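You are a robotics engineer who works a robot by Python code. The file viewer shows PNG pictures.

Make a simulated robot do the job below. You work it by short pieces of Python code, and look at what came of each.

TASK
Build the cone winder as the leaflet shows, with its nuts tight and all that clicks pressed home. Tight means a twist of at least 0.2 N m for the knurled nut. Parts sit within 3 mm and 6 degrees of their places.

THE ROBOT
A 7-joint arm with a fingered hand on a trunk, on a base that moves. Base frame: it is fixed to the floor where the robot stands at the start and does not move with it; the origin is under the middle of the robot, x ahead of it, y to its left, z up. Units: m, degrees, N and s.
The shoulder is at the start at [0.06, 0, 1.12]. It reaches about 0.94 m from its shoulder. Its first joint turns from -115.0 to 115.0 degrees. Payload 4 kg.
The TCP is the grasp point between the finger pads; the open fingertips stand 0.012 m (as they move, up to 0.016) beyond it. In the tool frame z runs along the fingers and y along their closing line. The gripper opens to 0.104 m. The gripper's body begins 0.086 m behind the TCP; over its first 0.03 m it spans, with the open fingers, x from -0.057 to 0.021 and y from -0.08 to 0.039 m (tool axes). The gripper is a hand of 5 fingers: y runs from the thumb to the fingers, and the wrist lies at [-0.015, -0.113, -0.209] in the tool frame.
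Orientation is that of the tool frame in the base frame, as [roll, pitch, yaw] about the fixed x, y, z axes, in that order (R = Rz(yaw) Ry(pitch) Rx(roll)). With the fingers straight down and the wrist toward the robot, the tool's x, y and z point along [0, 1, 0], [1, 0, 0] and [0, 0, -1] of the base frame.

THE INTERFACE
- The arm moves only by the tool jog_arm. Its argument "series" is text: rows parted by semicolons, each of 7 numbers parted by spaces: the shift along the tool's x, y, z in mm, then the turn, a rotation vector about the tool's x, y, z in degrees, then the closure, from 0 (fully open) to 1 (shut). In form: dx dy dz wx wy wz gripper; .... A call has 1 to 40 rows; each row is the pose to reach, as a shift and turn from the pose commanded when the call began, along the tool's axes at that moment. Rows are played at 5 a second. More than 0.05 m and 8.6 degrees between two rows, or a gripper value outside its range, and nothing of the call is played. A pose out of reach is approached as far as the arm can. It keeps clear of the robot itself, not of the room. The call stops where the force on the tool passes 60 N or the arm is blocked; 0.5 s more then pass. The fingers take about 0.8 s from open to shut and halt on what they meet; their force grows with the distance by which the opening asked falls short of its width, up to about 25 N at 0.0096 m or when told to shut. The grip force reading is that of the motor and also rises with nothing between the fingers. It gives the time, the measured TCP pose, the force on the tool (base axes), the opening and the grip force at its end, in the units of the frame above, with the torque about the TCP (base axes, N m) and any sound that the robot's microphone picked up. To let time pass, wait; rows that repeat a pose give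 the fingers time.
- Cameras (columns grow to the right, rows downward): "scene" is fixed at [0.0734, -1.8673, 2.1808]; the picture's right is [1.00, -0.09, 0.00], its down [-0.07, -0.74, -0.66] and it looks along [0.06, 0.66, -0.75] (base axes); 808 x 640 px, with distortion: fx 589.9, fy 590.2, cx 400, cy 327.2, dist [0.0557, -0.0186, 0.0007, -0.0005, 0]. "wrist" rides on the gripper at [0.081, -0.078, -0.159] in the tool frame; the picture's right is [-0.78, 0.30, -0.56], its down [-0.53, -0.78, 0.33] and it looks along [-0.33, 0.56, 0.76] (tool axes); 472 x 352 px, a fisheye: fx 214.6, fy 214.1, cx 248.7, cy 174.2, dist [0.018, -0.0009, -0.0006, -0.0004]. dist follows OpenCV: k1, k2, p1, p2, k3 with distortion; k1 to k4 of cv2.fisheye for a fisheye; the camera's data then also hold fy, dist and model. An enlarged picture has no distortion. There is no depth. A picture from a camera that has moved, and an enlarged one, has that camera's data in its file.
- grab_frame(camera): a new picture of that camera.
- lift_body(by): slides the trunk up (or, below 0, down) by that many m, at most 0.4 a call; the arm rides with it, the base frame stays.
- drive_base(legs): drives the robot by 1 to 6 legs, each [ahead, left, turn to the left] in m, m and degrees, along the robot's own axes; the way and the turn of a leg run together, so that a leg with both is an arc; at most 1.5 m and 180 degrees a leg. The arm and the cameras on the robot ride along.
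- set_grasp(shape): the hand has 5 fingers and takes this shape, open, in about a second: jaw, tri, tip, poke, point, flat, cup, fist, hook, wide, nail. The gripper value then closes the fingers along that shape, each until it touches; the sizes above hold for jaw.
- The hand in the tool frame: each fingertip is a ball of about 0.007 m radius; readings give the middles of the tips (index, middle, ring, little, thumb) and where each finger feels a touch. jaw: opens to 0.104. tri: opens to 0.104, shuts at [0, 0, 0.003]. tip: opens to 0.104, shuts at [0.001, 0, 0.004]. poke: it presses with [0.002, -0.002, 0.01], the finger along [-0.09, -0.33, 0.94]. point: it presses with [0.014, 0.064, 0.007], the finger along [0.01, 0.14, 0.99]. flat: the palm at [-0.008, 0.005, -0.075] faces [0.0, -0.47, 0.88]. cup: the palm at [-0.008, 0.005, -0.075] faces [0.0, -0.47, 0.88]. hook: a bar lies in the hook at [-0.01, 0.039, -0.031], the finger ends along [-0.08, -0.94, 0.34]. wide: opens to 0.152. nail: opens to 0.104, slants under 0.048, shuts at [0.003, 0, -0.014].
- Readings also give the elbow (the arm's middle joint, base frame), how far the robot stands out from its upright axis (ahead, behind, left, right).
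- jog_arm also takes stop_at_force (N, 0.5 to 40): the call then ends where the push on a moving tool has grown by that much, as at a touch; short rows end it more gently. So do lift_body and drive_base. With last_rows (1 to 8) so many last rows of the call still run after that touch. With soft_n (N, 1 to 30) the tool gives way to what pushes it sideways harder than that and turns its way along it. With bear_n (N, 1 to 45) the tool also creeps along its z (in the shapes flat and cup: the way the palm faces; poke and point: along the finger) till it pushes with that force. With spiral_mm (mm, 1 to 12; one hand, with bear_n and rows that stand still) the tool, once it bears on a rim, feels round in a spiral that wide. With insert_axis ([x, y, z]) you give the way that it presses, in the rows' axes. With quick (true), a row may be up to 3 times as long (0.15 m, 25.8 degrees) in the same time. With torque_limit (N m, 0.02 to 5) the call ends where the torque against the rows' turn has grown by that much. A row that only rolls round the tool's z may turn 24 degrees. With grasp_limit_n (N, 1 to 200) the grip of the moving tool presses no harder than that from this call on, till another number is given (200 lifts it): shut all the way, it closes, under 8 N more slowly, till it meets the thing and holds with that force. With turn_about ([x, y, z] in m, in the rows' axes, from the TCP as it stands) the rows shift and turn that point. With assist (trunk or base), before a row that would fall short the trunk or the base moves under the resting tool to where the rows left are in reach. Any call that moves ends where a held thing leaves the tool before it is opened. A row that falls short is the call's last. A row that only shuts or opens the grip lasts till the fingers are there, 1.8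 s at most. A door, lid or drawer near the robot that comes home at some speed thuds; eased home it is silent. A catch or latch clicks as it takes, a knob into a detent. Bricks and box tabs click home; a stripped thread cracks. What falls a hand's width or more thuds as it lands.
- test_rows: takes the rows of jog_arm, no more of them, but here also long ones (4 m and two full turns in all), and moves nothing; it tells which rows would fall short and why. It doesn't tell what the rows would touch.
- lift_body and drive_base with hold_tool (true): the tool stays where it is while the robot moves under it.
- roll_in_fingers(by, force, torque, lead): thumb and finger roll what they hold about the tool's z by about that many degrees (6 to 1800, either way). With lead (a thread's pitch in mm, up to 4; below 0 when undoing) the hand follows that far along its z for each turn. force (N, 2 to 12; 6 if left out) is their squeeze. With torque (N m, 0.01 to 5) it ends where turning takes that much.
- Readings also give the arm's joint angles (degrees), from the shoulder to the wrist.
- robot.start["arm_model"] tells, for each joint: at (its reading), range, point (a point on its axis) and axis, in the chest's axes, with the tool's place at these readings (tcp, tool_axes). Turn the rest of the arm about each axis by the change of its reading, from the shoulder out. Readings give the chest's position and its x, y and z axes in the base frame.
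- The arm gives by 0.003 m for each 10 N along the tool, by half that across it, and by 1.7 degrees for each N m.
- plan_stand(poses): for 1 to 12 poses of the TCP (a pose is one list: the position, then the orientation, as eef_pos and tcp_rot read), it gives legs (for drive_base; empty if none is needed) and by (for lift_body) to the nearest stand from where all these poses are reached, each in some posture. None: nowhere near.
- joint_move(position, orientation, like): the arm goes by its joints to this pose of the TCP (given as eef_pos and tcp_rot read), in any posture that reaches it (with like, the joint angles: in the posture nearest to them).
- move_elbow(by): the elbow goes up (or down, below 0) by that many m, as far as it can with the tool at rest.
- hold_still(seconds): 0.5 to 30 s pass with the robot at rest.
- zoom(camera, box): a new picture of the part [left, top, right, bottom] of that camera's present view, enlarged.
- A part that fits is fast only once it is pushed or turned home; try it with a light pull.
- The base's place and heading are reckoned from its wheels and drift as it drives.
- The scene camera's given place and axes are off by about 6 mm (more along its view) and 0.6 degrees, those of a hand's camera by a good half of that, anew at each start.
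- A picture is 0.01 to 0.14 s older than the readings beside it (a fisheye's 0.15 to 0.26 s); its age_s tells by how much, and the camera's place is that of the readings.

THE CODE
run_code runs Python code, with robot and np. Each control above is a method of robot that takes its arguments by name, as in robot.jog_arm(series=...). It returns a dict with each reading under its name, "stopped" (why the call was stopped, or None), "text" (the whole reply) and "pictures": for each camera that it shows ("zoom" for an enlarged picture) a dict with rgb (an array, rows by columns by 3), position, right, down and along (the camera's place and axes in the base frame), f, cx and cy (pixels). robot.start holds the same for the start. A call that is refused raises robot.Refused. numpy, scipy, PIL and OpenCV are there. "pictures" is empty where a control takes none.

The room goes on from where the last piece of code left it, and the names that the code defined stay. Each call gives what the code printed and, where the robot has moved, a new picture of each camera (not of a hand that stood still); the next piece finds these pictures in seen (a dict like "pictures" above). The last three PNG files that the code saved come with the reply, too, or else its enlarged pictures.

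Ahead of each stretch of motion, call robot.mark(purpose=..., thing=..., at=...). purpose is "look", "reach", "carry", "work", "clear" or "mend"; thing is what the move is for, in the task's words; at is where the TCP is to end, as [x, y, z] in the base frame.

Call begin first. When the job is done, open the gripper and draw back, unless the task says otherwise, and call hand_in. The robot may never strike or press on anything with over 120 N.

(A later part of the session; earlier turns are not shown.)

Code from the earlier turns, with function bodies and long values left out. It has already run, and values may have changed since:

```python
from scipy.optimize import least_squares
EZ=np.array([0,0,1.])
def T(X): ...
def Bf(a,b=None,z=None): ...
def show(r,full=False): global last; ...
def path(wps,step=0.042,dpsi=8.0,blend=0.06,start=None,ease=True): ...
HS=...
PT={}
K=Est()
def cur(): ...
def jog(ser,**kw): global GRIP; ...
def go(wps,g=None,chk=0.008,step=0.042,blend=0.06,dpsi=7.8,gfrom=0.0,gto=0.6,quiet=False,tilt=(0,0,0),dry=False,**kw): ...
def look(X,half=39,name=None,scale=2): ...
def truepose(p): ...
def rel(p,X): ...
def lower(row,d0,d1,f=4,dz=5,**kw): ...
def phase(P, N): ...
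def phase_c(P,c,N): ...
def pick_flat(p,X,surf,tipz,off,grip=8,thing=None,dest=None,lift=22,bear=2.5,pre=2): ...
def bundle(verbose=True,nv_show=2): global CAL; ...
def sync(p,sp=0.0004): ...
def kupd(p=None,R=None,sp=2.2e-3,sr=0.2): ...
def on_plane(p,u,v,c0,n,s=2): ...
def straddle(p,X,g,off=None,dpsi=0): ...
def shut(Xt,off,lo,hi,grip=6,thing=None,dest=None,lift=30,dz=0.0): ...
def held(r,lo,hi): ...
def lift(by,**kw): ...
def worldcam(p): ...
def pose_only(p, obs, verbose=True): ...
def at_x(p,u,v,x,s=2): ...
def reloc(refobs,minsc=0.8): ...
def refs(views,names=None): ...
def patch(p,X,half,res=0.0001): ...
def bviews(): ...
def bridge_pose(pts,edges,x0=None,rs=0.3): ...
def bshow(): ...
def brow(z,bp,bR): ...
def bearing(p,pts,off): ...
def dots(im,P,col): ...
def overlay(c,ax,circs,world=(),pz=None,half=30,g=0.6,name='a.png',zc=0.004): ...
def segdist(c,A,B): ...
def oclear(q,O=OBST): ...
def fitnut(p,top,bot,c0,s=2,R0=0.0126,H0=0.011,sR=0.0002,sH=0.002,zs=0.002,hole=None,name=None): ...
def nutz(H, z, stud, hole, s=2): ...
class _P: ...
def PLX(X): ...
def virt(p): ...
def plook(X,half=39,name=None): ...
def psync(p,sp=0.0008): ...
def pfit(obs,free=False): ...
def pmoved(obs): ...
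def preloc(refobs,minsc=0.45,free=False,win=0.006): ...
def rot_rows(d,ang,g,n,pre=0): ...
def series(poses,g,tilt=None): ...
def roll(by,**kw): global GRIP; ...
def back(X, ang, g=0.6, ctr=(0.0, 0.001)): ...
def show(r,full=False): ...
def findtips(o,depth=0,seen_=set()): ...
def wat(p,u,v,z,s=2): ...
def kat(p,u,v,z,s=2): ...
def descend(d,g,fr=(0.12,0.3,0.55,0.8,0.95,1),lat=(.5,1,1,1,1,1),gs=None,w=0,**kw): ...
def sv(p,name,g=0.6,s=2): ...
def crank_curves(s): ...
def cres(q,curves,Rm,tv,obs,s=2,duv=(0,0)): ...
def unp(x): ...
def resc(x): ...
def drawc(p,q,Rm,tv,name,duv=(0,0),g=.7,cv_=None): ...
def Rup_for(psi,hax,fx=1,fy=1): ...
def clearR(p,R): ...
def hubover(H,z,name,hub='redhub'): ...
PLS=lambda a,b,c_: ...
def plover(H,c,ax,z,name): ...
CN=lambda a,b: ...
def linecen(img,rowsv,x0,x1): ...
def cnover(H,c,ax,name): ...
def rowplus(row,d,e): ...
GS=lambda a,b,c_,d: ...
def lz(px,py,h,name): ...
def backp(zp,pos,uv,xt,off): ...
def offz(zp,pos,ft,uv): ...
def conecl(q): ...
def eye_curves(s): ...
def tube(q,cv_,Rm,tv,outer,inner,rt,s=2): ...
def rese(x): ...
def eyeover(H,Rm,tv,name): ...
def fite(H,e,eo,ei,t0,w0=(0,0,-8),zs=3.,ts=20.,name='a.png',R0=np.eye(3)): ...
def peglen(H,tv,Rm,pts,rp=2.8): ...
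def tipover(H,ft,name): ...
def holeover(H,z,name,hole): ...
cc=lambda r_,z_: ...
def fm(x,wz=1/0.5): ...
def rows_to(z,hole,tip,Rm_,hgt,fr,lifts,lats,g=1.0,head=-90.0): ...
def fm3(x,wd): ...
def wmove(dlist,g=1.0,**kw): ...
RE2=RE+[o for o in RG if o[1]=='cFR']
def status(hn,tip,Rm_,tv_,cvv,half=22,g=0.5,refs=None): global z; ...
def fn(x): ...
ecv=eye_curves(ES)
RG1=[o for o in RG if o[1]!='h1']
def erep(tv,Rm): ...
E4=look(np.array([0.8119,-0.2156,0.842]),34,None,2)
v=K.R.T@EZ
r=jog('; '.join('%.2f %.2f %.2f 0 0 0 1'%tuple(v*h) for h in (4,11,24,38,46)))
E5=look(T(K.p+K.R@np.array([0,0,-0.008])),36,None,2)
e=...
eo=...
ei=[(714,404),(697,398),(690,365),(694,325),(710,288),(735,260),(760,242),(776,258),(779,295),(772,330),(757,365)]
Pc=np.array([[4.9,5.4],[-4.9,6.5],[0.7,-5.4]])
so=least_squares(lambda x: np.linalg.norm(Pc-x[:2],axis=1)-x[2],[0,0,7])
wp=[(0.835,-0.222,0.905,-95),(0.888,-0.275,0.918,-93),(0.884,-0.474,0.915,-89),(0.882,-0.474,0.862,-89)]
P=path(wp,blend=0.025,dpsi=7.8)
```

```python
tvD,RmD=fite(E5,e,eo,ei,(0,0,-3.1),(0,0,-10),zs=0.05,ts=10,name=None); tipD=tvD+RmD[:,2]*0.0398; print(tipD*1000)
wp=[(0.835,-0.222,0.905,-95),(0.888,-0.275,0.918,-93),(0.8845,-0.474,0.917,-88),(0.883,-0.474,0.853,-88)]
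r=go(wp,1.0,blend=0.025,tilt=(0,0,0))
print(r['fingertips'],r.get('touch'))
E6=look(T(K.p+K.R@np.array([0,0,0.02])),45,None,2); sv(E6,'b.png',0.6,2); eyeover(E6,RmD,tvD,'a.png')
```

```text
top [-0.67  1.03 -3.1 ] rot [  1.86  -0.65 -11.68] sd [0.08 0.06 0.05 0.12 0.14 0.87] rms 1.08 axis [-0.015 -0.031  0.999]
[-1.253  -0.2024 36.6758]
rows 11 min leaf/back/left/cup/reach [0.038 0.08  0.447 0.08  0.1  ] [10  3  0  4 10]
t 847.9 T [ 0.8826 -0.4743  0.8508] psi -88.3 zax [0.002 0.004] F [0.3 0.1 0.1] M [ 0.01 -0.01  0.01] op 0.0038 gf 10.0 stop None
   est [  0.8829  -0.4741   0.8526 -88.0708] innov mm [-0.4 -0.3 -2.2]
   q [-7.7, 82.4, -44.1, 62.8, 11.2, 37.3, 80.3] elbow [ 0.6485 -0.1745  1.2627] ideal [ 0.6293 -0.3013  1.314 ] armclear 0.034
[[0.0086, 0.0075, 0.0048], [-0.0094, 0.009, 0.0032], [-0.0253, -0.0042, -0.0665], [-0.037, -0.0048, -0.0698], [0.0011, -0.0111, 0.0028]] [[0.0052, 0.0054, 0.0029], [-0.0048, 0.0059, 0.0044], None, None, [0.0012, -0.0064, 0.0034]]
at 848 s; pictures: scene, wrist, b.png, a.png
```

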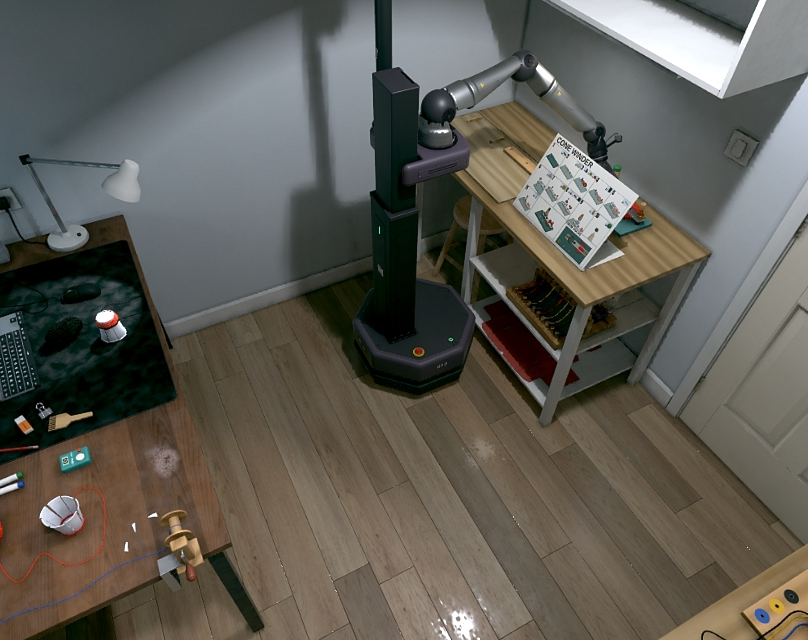

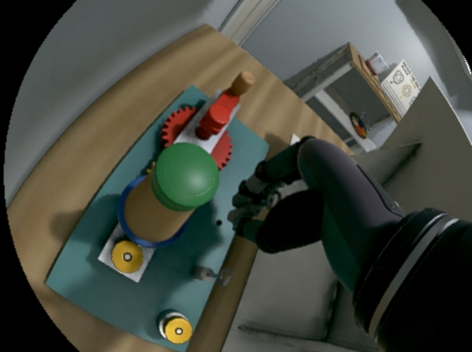

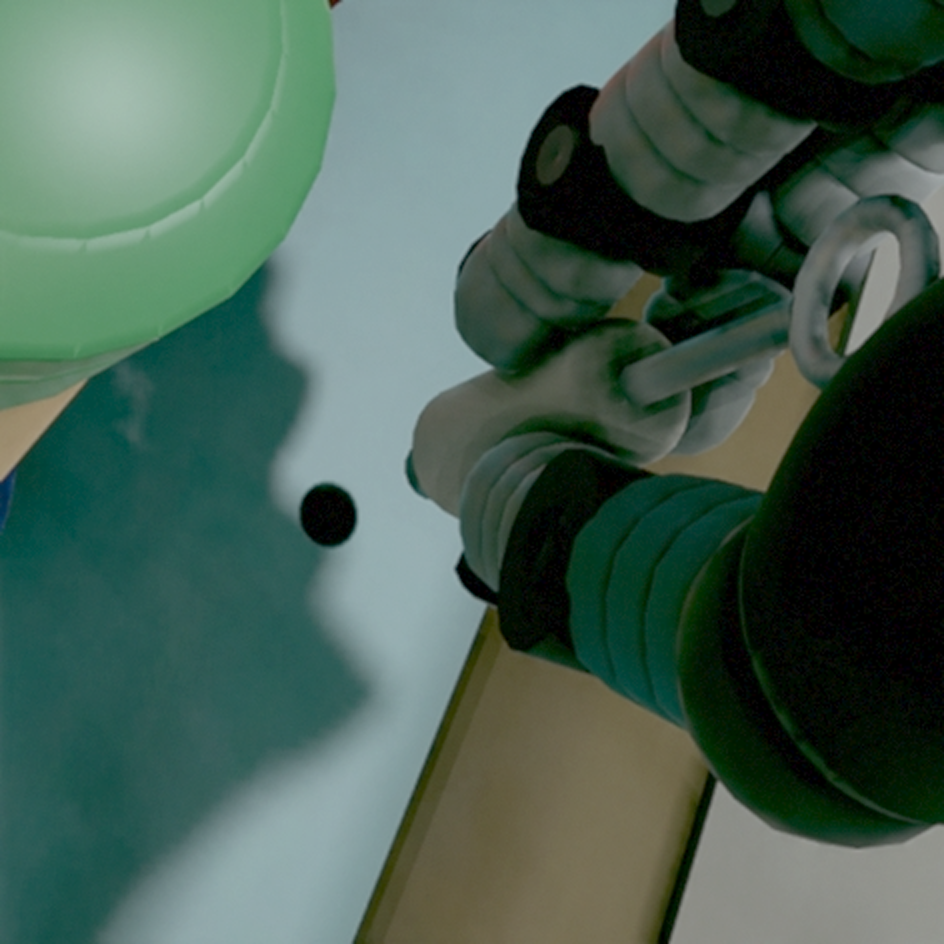

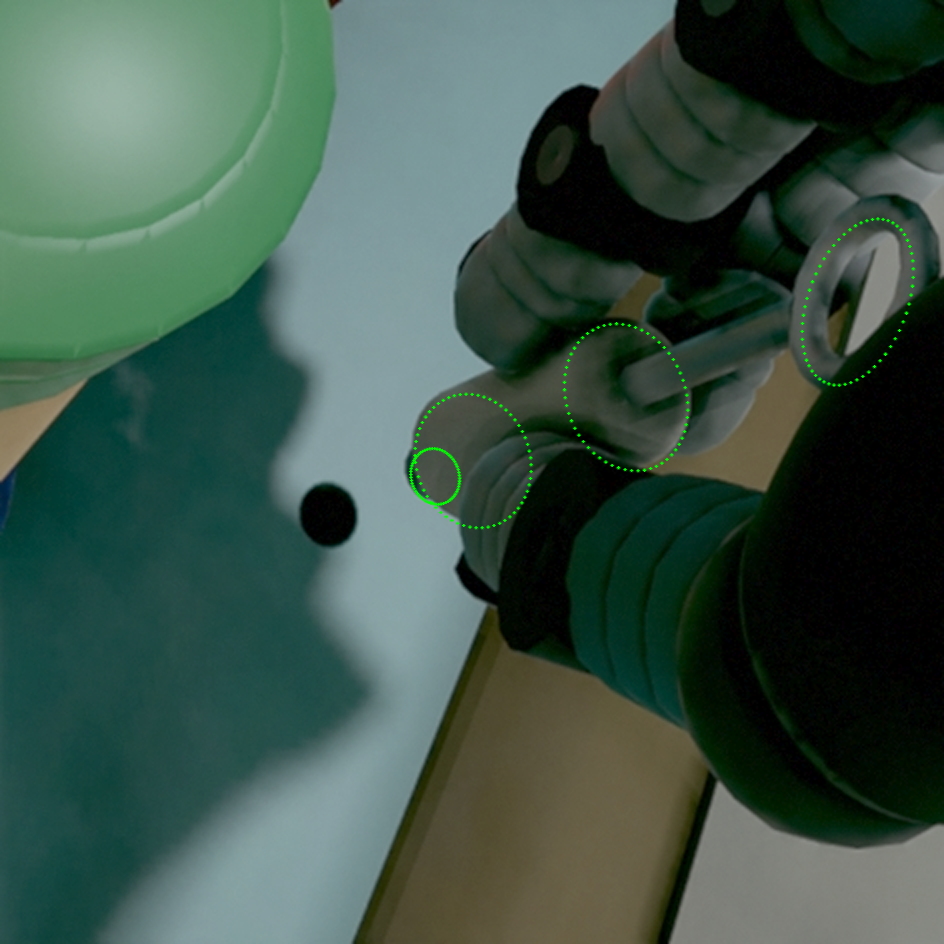

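```python
for name_,refs in (('RG1',RG1),('RE2',RE2)):
    try:
        z=preloc(refs); t_,R_=truepose(z); print(name_,'h2 in tool',np.round(rel(z,PT['h2'])*1000,2),'down',np.round(R_.T@(-EZ),4),'psi %.2f'%np.degrees(np.arctan2(T(R_[:,1])[1],T(R_[:,1])[0])))
    except Exception as ex: print(name_,ex)
E7=look(T(K.p+K.R@np.array([0,0,-0.008])),31,None,2); sv(E7,'b.png',0.5,2)
```

```text
pose E mm [ 0.5 -2.4  1.4] deg [-0.07  0.03 -0.01] {'cBL': 0.19, 'h2': 0.15, 'ten_t': 0.22, 'cFR': 0.13, 'sL_t': 0.0}
RG1 h2 in tool [-1.2  -0.42 58.99] down [-0.0017  0.0015  1.    ] psi -87.80
   lost cFL 0.43
   pose E mm [ 0.5 -2.4  1.5] deg [-0.07  0.03 -0.02] {'cBL': 0.14, 'h2': 0.17, 'ten_t': 0.19, 'sL_t': 0.02, 'cFR': 0.12}
RE2 h2 in tool [-1.24 -0.39 59.03] down [-0.0018  0.0015  1.    ] psi -87.81
at 848 s; pictures: b.png
```

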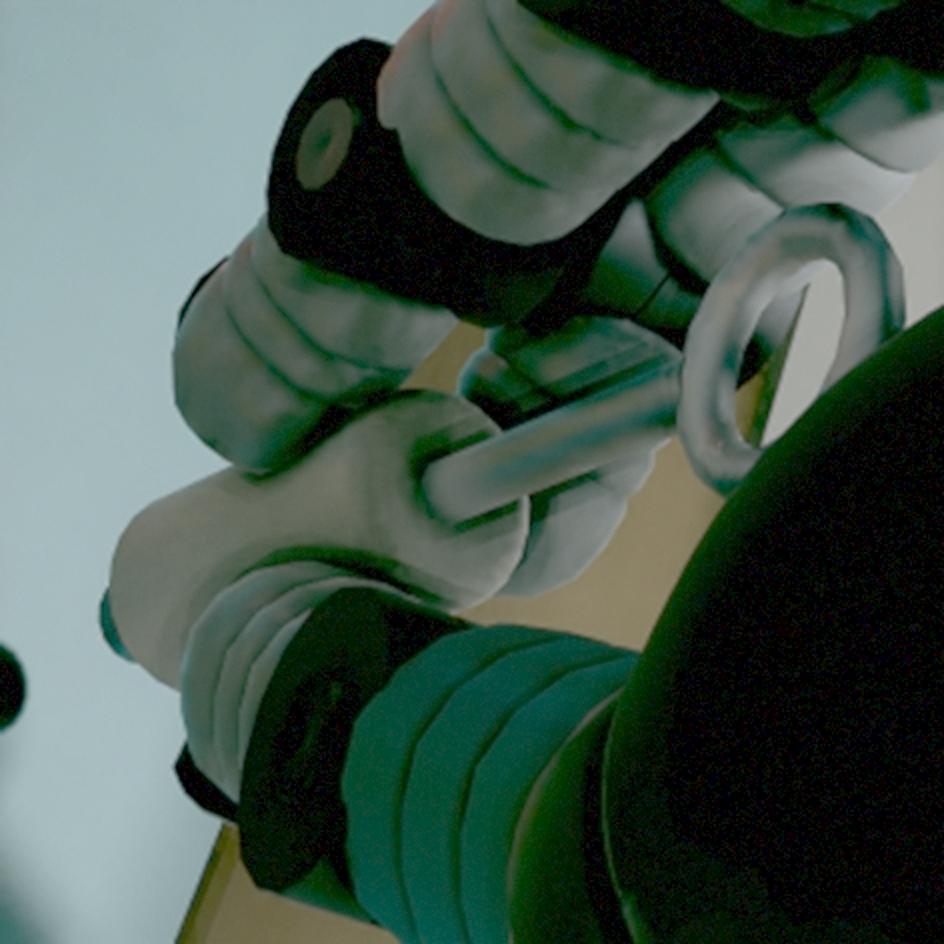

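```python
e=dict(T=[(420,389),(455,395),(485,413),(500,430),(529,505),(526,545),(512,578),(485,600),(460,610)],B=[(150,503),(125,527),(111,562),(108,600),(117,635),(137,663),(160,682)])
eo=[(727,497),(700,475),(682,440),(677,400),(685,345),(702,298),(730,258),(765,222),(800,205),(840,204),(875,225),(898,260),(905,300),(903,330)]
ei=[(760,447),(742,435),(736,400),(742,355),(760,315),(790,282),(820,260),(838,268),(845,300),(841,340),(823,390)]
tvE,RmE=fite(E7,e,eo,ei,(0,0,-3),(0,0,-10),zs=2.0,ts=10)
for zt in (-2,-3,-4):
    tv_,Rm_=fite(E7,e,eo,ei,(0,0,zt),(0,0,-10),zs=0.05,ts=10,name=None); print('   at pinch',np.round((tv_+Rm_[:,2]*(0.0036-tv_[2]))*1000,2),'tip',np.round((tv_+Rm_[:,2]*0.0398)*1000,2))
Pc=np.array([[5.2,5.4],[-4.8,5.9],[1.2,-6.4]]); so=least_squares(lambda x: np.linalg.norm(Pc-x[:2],axis=1)-x[2],[0,0,7]); print(so.x)
```

```text
top [-0.06  1.19 -4.11] rot [ 2.09 -0.03 -9.68] sd [0.38 0.38 0.71 0.22 0.22 0.7 ] rms 1.15 axis [-0.004 -0.036  0.999]
top [-1.15  2.29 -2.01] rot [  2.6    0.56 -10.04] sd [0.07 0.06 0.05 0.11 0.11 0.71] rms 1.35 axis [ 0.006 -0.046  0.999]
   at pinch [-1.12  2.03  3.59] tip [-0.92  0.46 37.75]
top [-0.64  1.77 -3.01] rot [ 2.37  0.27 -9.9 ] sd [0.06 0.06 0.05 0.11 0.11 0.68] rms 1.22 axis [ 0.001 -0.042  0.999]
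   at pinch [-0.63  1.49  3.59] tip [-0.59  0.11 36.76]
top [-0.12  1.24 -4.  ] rot [ 2.12  0.   -9.7 ] sd [0.06 0.06 0.05 0.12 0.1  0.68] rms 1.15 axis [-0.003 -0.037  0.999]
   at pinch [-0.14  0.96  3.59] tip [-0.24 -0.23 35.77]
[-0.0524  0.6025  7.1136]
at 848 s; pictures: a.png
```

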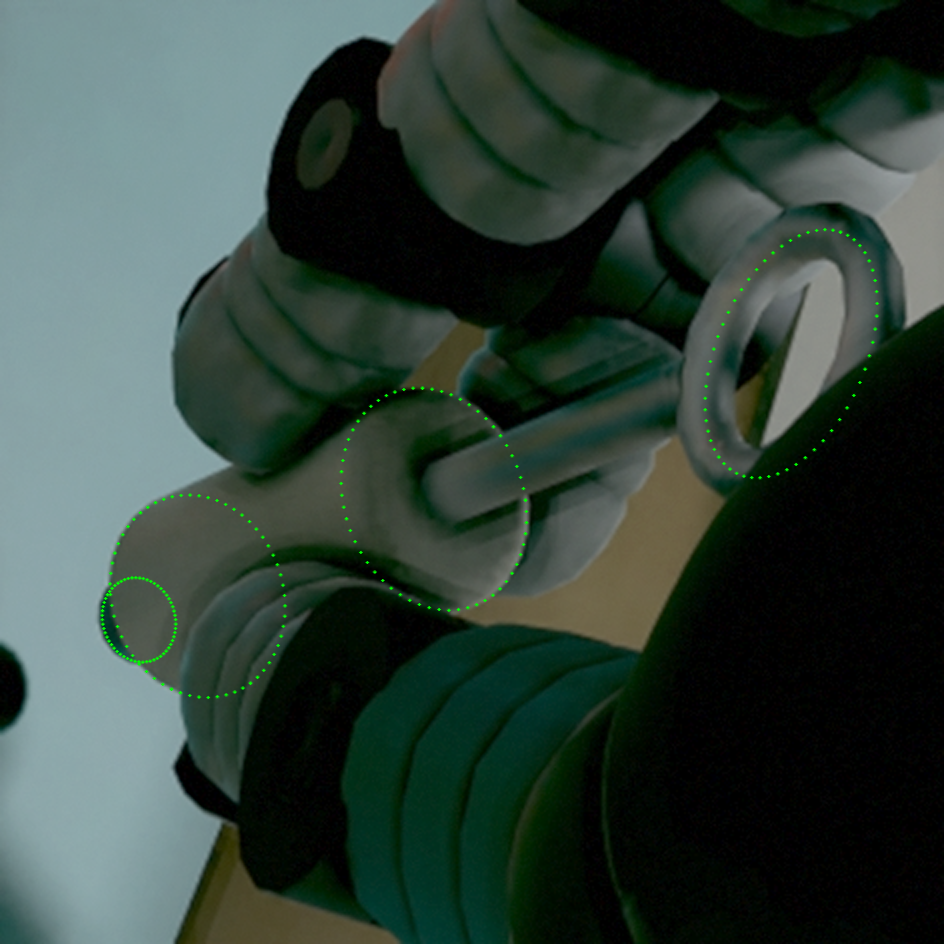

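```python
tipE=tvE+RmE[:,2]*0.0402; print(tipE*1000)
z=preloc(RG1)
ser,w,Rg,Pg=rows_to(z,'h2',tipE,RmE,0.003,(0.4,0.8,1,1,1),(0.2,0.55,0.85,1,1),(0.5,0.9,1,1,1),head=-78.5)
print(ser,w)
r=jog(ser); print(r['fingertips'],r.get('touch'))
H=status('h2',tipE,RmE,tvE,ecv,half=22,refs=RG1)
```

```text
[-0.2019 -0.2759 36.064 ]
   pose E mm [ 0.5 -2.4  1.4] deg [-0.07  0.03 -0.01] {'cBL': 0.19, 'h2': 0.15, 'ten_t': 0.22, 'cFR': 0.13, 'sL_t': 0.0}
-0.51 -0.63 3.98 -0.87 0.04 0.15 1.0000; -0.93 -1.23 10.96 -1.74 0.08 0.30 1.0000; -1.04 -1.51 16.95 -2.17 0.10 0.38 1.0000; -1.05 -1.51 19.94 -2.17 0.10 0.38 1.0000; -1.05 -1.51 19.94 -2.17 0.10 0.38 1.0000 [-2.1695  0.101   0.3762]
t 849.1 T [ 0.8789 -0.4715  0.8323] psi -88.3 zax [ 0.004 -0.033] F [ 0.3  0.4 -0.4] M [-0.02 -0.01 -0.02] op 0.0038 gf 9.9 stop None
   est [  0.8821  -0.4741   0.8331 -88.6381] innov mm [-3.6  2.9 -0.9]
[[0.0086, 0.0075, 0.0048], [-0.0094, 0.009, 0.0032], [-0.0253, -0.0042, -0.0665], [-0.037, -0.0048, -0.0698], [0.0011, -0.0111, 0.0028]] [[0.005, 0.0048, 0.0041], [-0.0053, 0.0061, 0.005], None, None, [0.0018, -0.0059, 0.0031]]
   pose E mm [ 0.4 -0.2  0.3] deg [ 0.04 -0.01  0.02] {'cBL': 0.05, 'h2': 0.18, 'ten_t': 0.15, 'cFR': 0.18, 'sL_t': 0.07}
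hole-tip (a,b,z) [ 1.92 -1.89 -2.27]
at 849 s; pictures: scene, wrist, a.png, b.png
```

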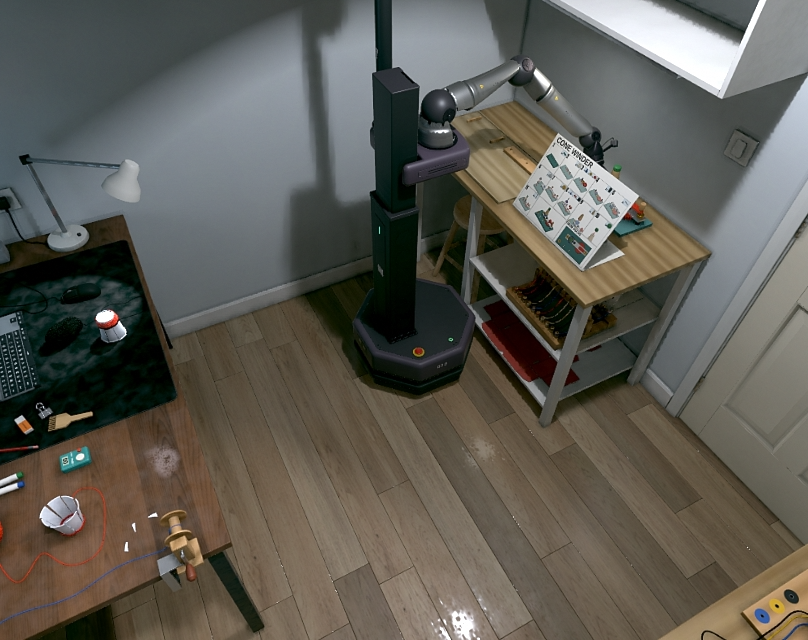

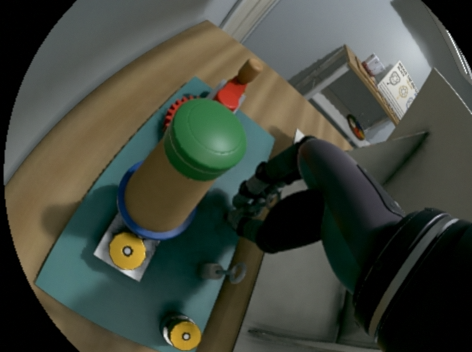

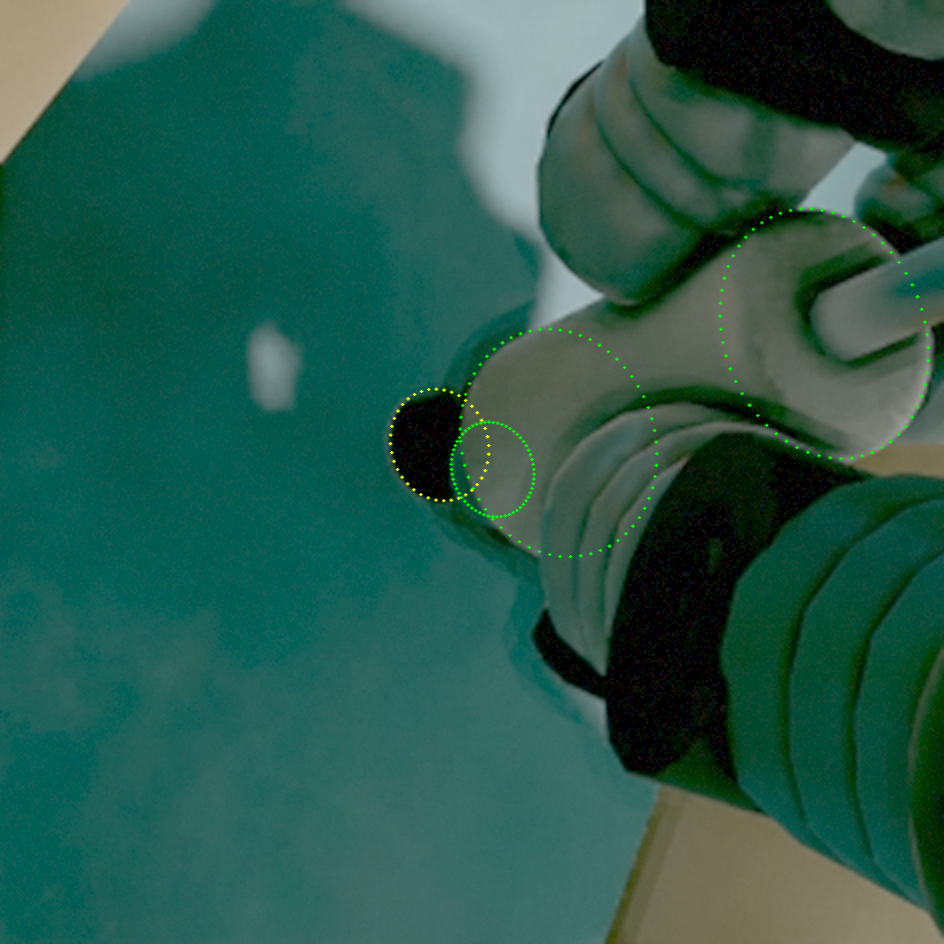

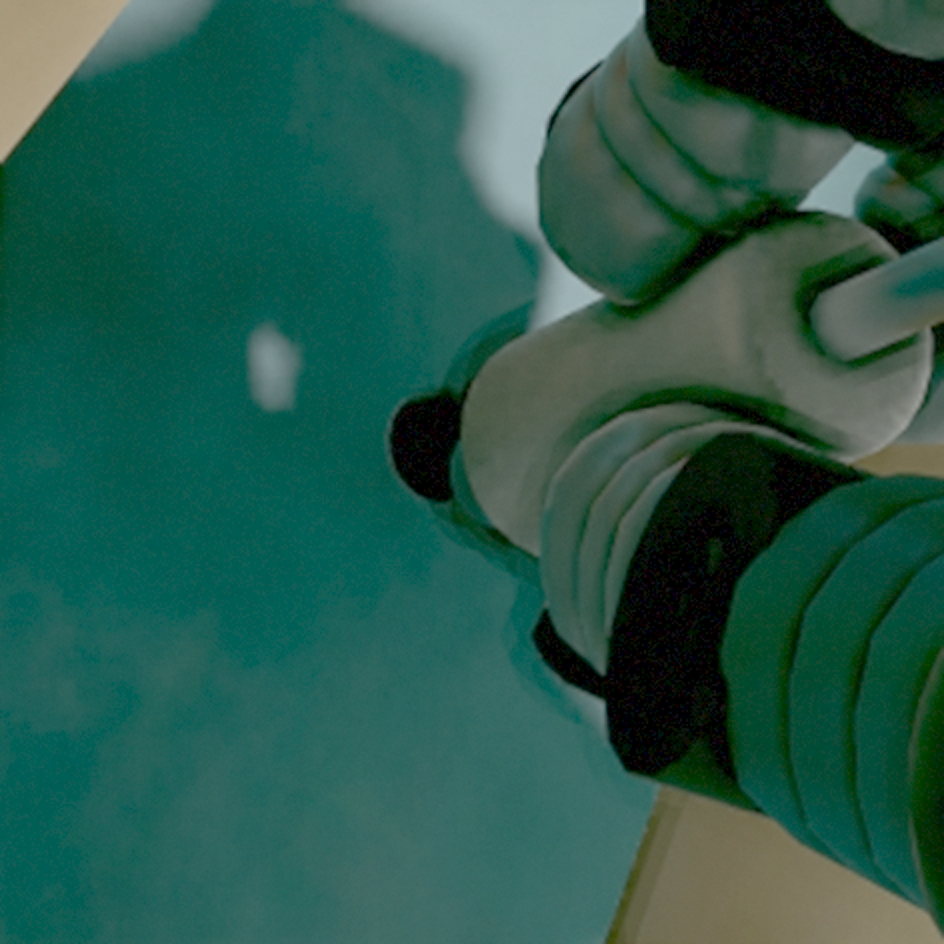

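```python
r=wmove([(0.9,-0.9,0),(0.9,-0.9,0)]); print(r.get('touch'))
H=status('h2',tipE,RmE,tvE,ecv,half=22,refs=RG1)
```

```text
t 849.7 T [ 0.88   -0.4728  0.8324] psi -88.4 zax [ 0.003 -0.035] F [-0.4  1.5  1.2] M [ 0.01 -0.01  0.  ] op 0.0038 gf 10.1 stop None
   est [  0.8814  -0.4735   0.8325 -88.3923] innov mm [-1.5  0.7 -0.1]
[[0.0051, 0.0047, 0.0033], [-0.0052, 0.0056, 0.0046], None, None, [0.0013, -0.0063, 0.0033]]
   lost h2 0.43
   pose E mm [-0.2 -1.1 -1.3] deg [-0.04  0.01 -0.02] {'cBL': 0.05, 'ten_t': 0.14, 'cFR': 0.11, 'sL_t': 0.05}
hole-tip (a,b,z) [ 1.74 -1.07 -0.66]
at 850 s; pictures: scene, wrist, a.png, b.png
```

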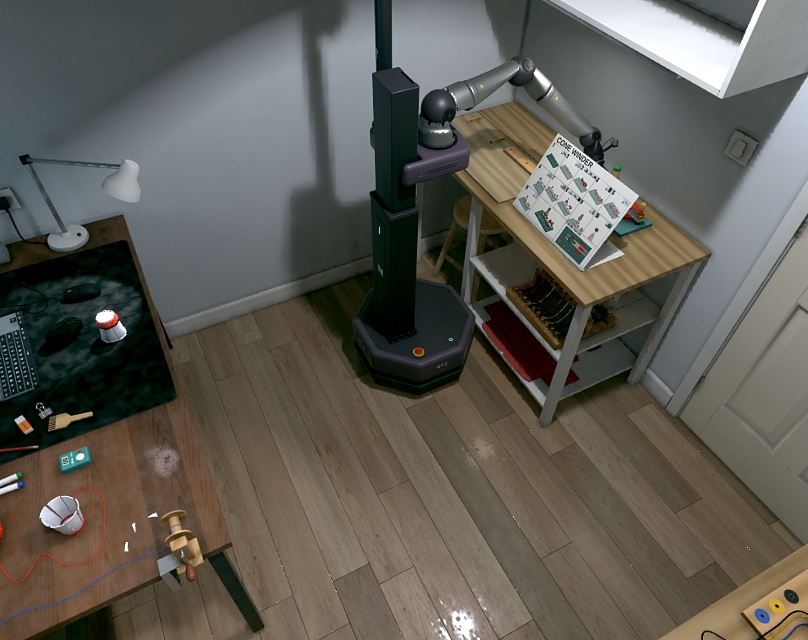

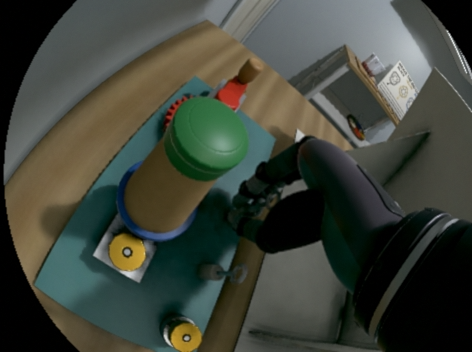

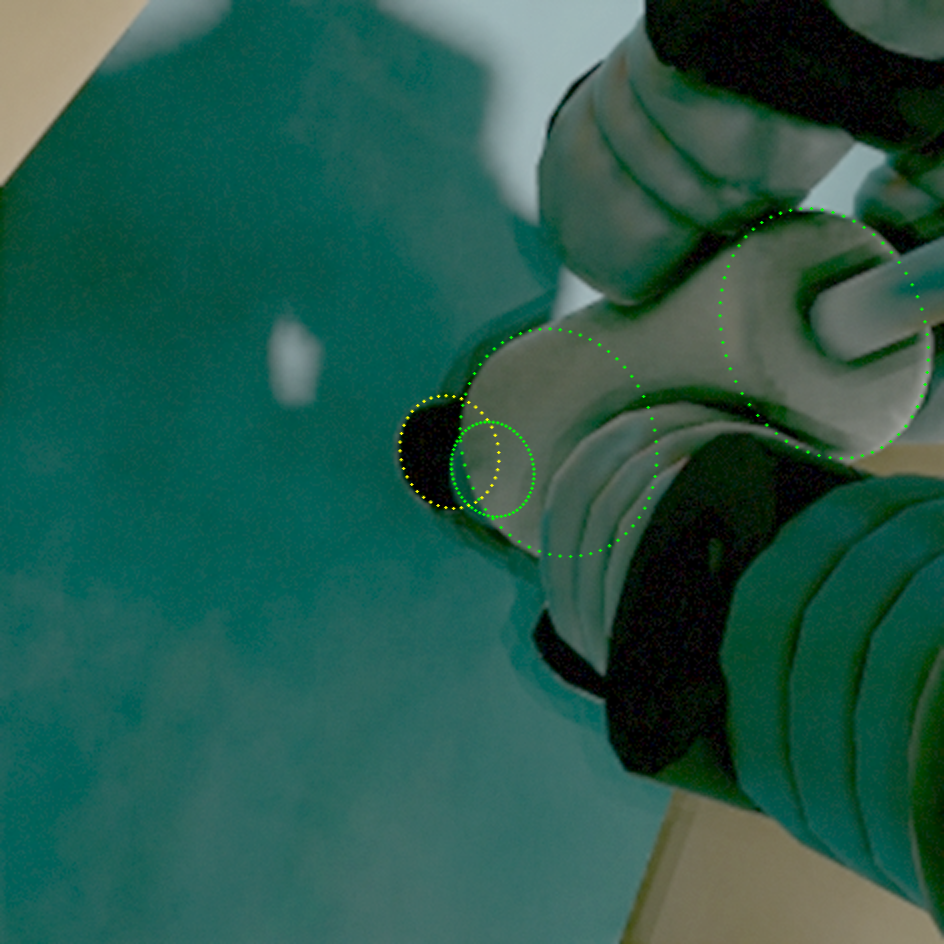

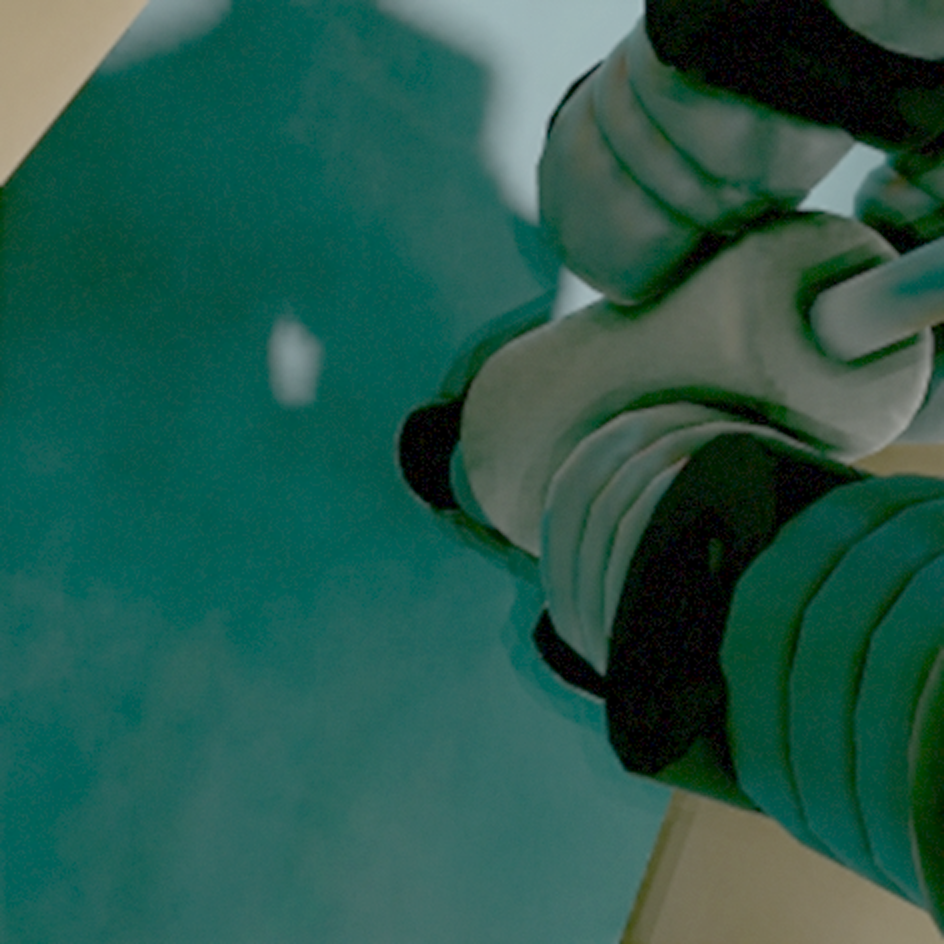

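```python
r=wmove([(0.8,-0.5,0.4),(1.6,-1.0,0.5),(1.6,-1.0,0.5)]); print(r.get('touch'))
H=status('h2',tipE,RmE,tvE,ecv,half=22,refs=[o for o in RG1 if o[1]!='h2'])
```

```text
t 850.6 T [ 0.8831 -0.4736  0.8331] psi -88.4 zax [ 0.003 -0.035] F [ 0.   0.  -0.4] M [-0.   -0.01  0.02] op 0.0038 gf 10.3 stop None
   est [  0.8825  -0.4744   0.8316 -88.4091] innov mm [0.6 0.9 1.7]
[[0.0052, 0.0057, 0.0032], [-0.0049, 0.0057, 0.0048], None, None, [0.0015, -0.0057, 0.0032]]
   pose E mm [-0.5  0.3 -1.8] deg [-0.04 -0.   -0.07] {'cBL': 0.05, 'ten_t': 0.15, 'cFR': 0.13, 'sL_t': 0.07}
hole-tip (a,b,z) [-0.82  1.06 -0.47]
at 851 s; pictures: scene, wrist, a.png, b.png
```

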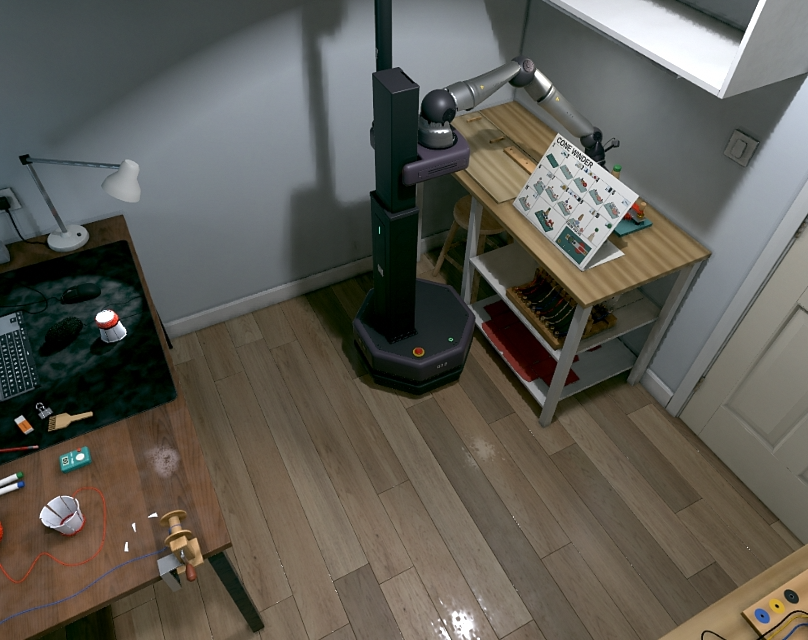

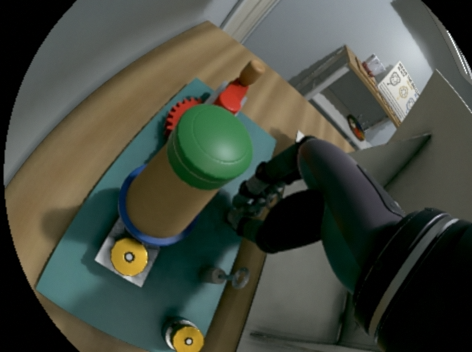

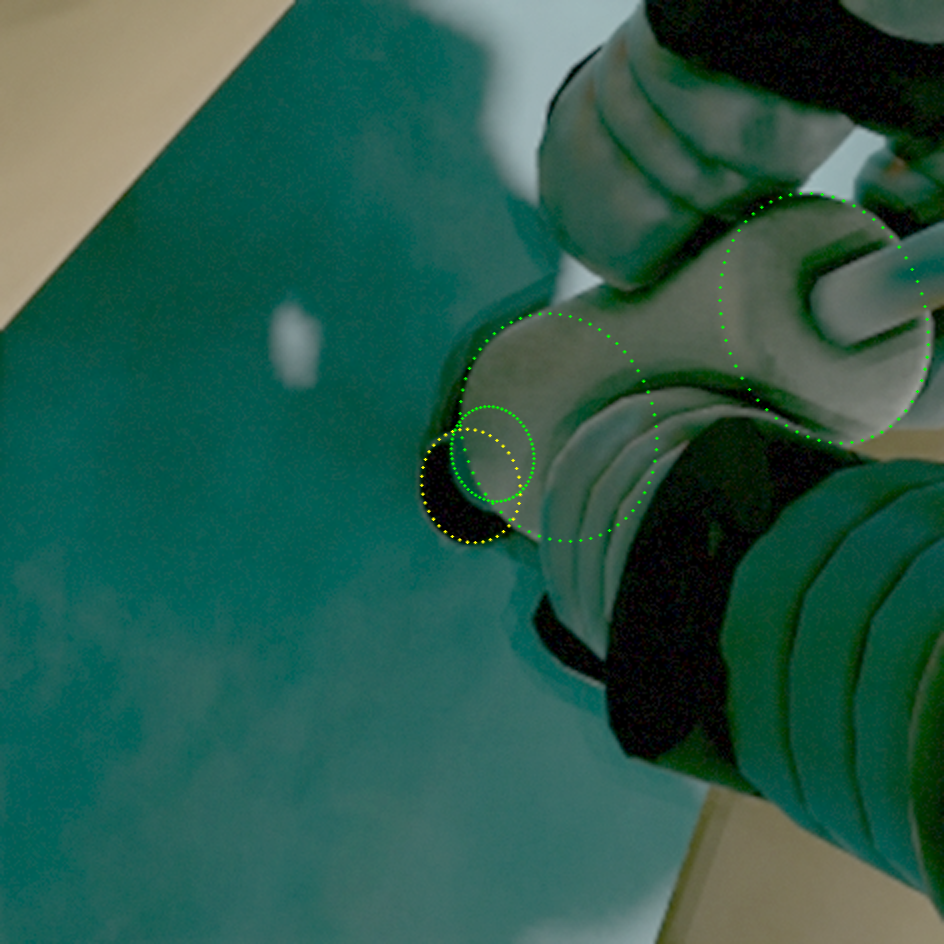

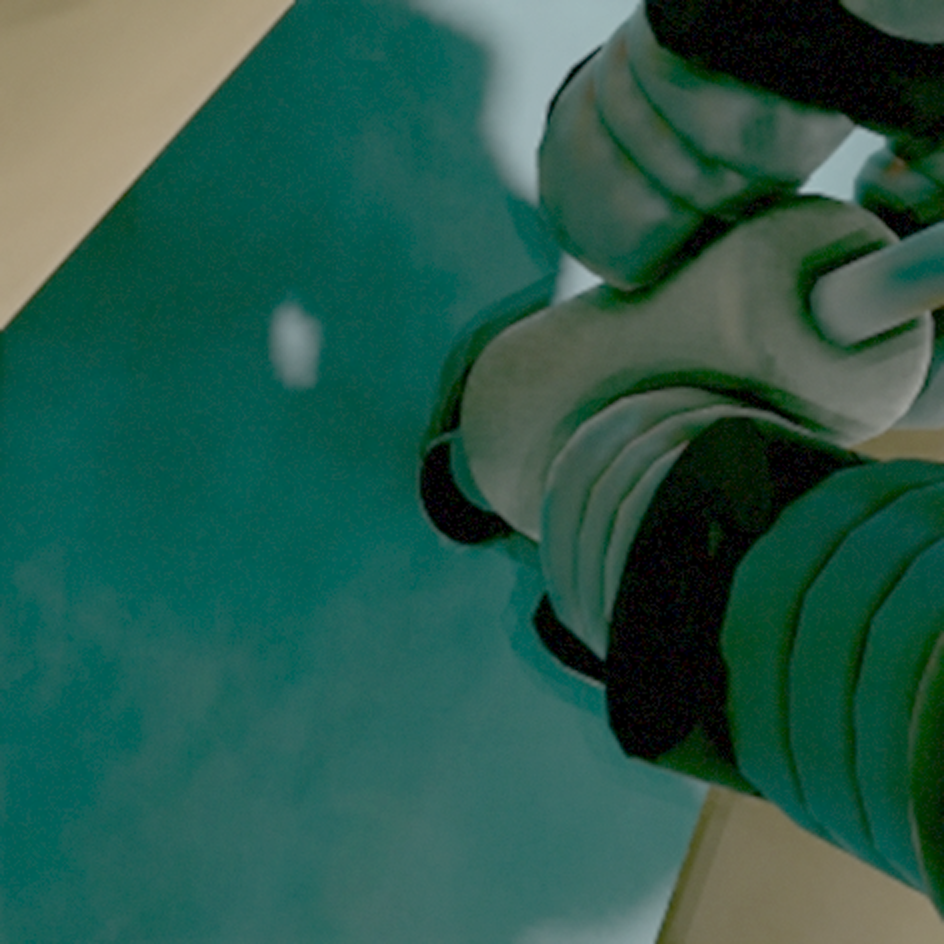

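```python
print(ecv['P'][0]); tipE=tvE+RmE[:,2]*0.038
r=wmove([(-0.7,0.9,-0.8),(-0.7,0.9,-2.0),(-0.7,0.9,-3.3),(-0.7,0.9,-4.6)],stop_at_force=2); print(r.get('touch'))
RG2=[o for o in RG1 if o[1]!='h2']
H=status('h2',tipE,RmE,tvE,ecv,half=22,refs=RG2)
```

```text
[ 2.95  0.   37.4 ]
t 852.1 T [ 0.8813 -0.4731  0.8305] psi -88.4 zax [ 0.003 -0.035] F [-0.5 -1.3  0.2] M [-0.05 -0.    0.01] op 0.0019 gf 10.4 stop stopped in row 4: the force on the tool changed by as much as was asked; the commanded pose now lies on the row's line, as far along as the tool got
   EXTRA {'stopped in row 4': "the force on the tool changed by as much as was asked; the commanded pose now lies on the row's line, as far along as the tool got"}
   est [  0.8825  -0.4745   0.8304 -88.4009] innov mm [-1.4  1.6  4.4]
[[0.0059, 0.0038, 0.004], [-0.0052, 0.0072, 0.0099], None, None, [0.0004, -0.0038, 0.003]]
   pose E mm [ 0.5 -0.5 -1. ] deg [-0.08  0.03 -0.06] {'cBL': 0.1, 'ten_t': 0.2, 'cFR': 0.2, 'sL_t': 0.03}
hole-tip (a,b,z) [ 0.7  -0.33  0.6 ]
at 852 s; pictures: scene, wrist, a.png, b.png
```

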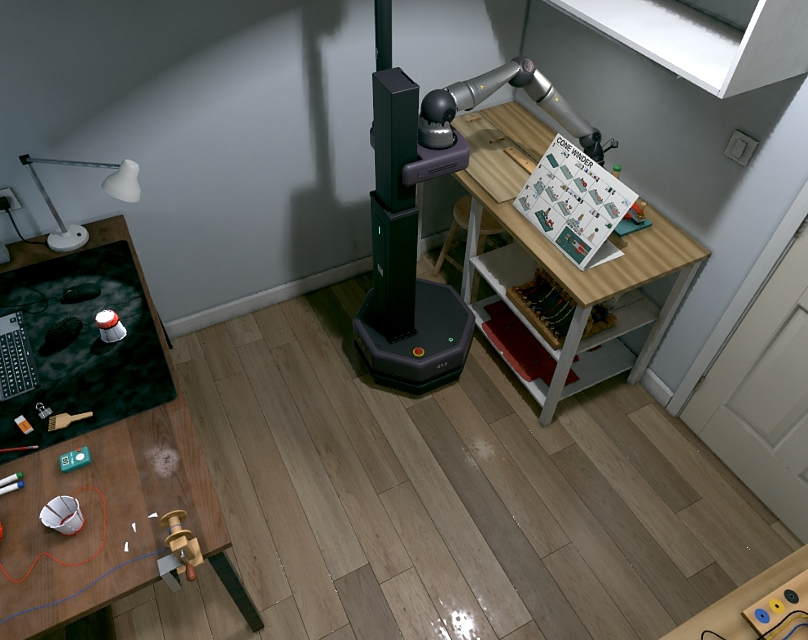

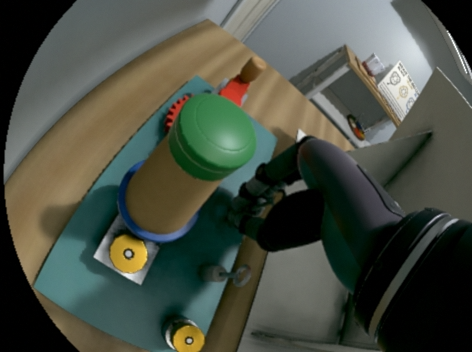

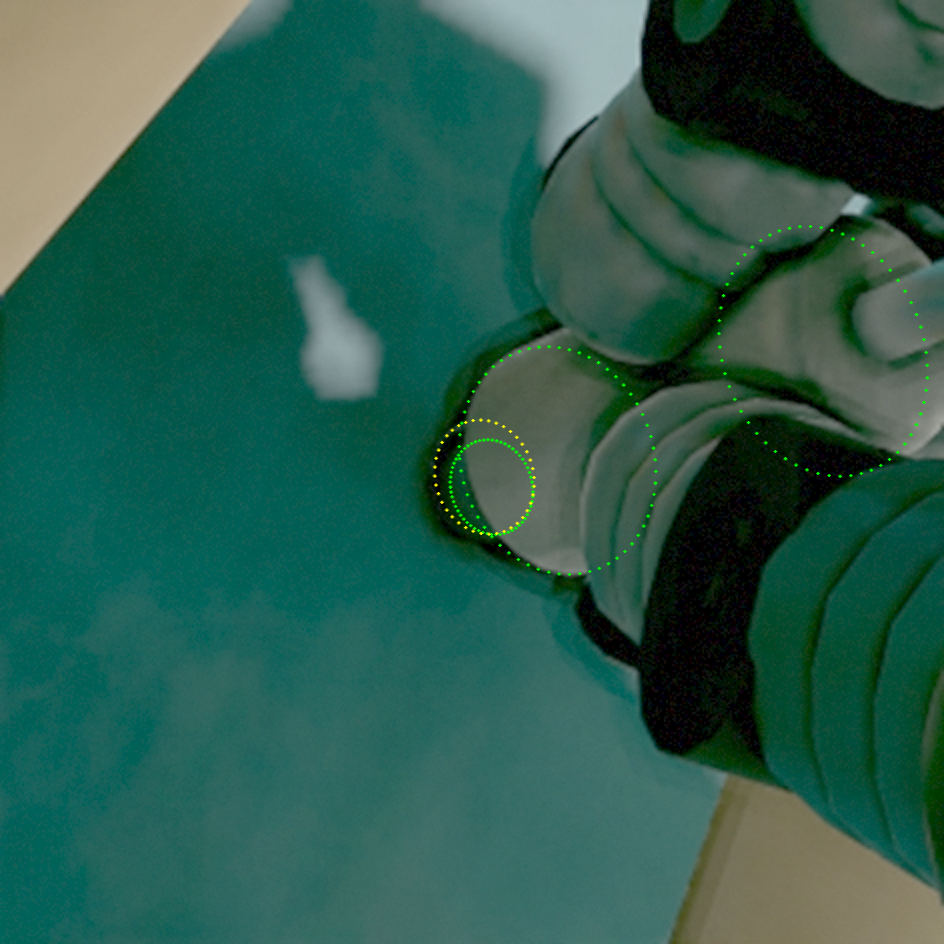

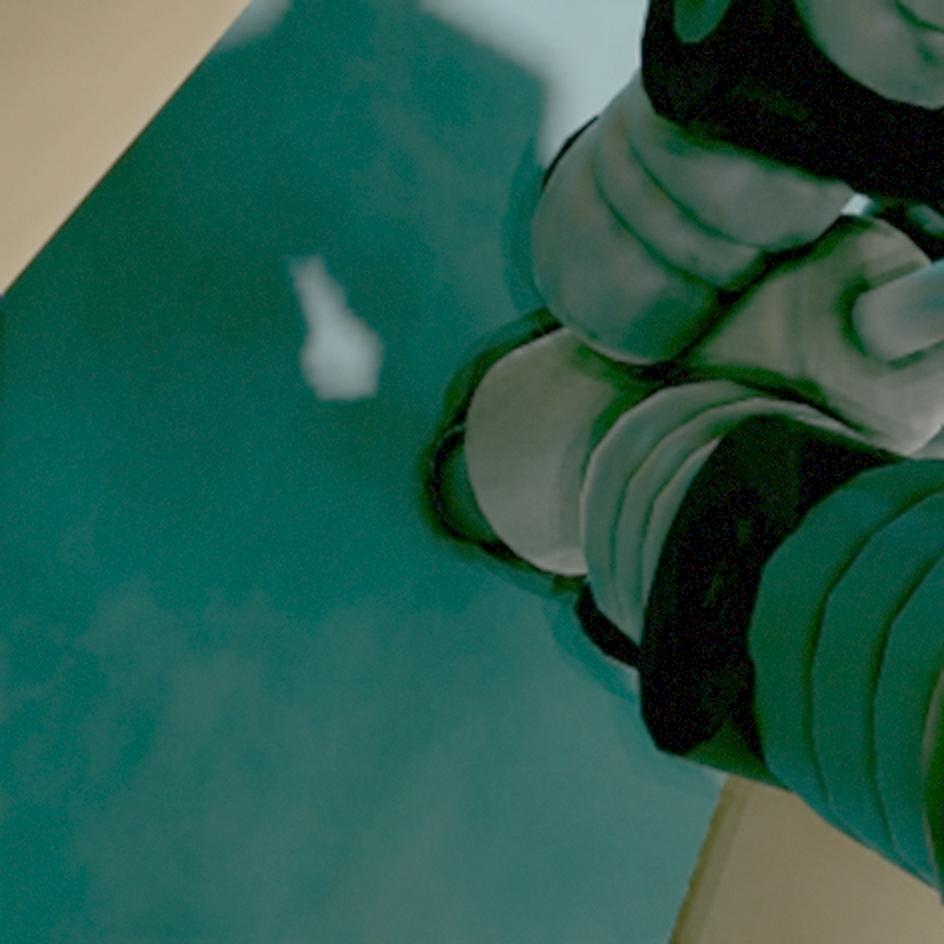

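```python
print(last['text'])
E8=look(T(K.p+K.R@np.array([-0.002,0.002,-0.011])),34,None,2); sv(E8,'b.png',0.5,2)
t_,R_=truepose(z); print('h2 in tool',np.round(rel(z,PT['h2'])*1000,2),'down',np.round(R_.T@(-EZ),4))
```

```text
clock: 852.1
eef_pos: [0.9934, -0.1172, 0.8305]
tcp_rot: [178.0, -0.1, 23.1]
contact_force: [0.0, -1.4, 0.2]
torque: [-0.05, -0.02, 0.01]
opening: 0.0019
gripper_force: 10.4
shape: tri
fingertips: [[0.0088, 0.0045, 0.0037], [-0.0094, 0.009, 0.0032], [-0.0253, -0.0042, -0.0665], [-0.037, -0.0048, -0.0698], [-0.0002, -0.0083, 0.0023]]
touch: [[0.0059, 0.0038, 0.004], [-0.0052, 0.0072, 0.0099], -, -, [0.0004, -0.0038, 0.003]]
joint angles: [-9.0, 86.3, -45.5, 61.5, 11.0, 36.4, 83.8]
elbow: [0.6635, 0.0818, 1.2404]
joints allow a turn about the tool's z of: [50.0, -170.0]
trunk travel left (down, up): [-0.797, 0.193]
robot x, y, heading: [0.3073, -0.1136, 21.4]
stands out: [0.67, 0.276, 0.276, 0.303]
chest position: [0.3075, -0.113, 1.2168]
chest axes: [[0.9305, 0.3664, -0.0022], [-0.3664, 0.9305, -0.0003], [0.0019, 0.001, 1.0]]
stopped in row 4: the force on the tool changed by as much as was asked; the commanded pose now lies on the row's line, as far along as the tool got
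h2 in tool [ 0.5   0.18 33.28] down [-0.0026 -0.0353  0.9994]
at 852 s; pictures: b.png
```

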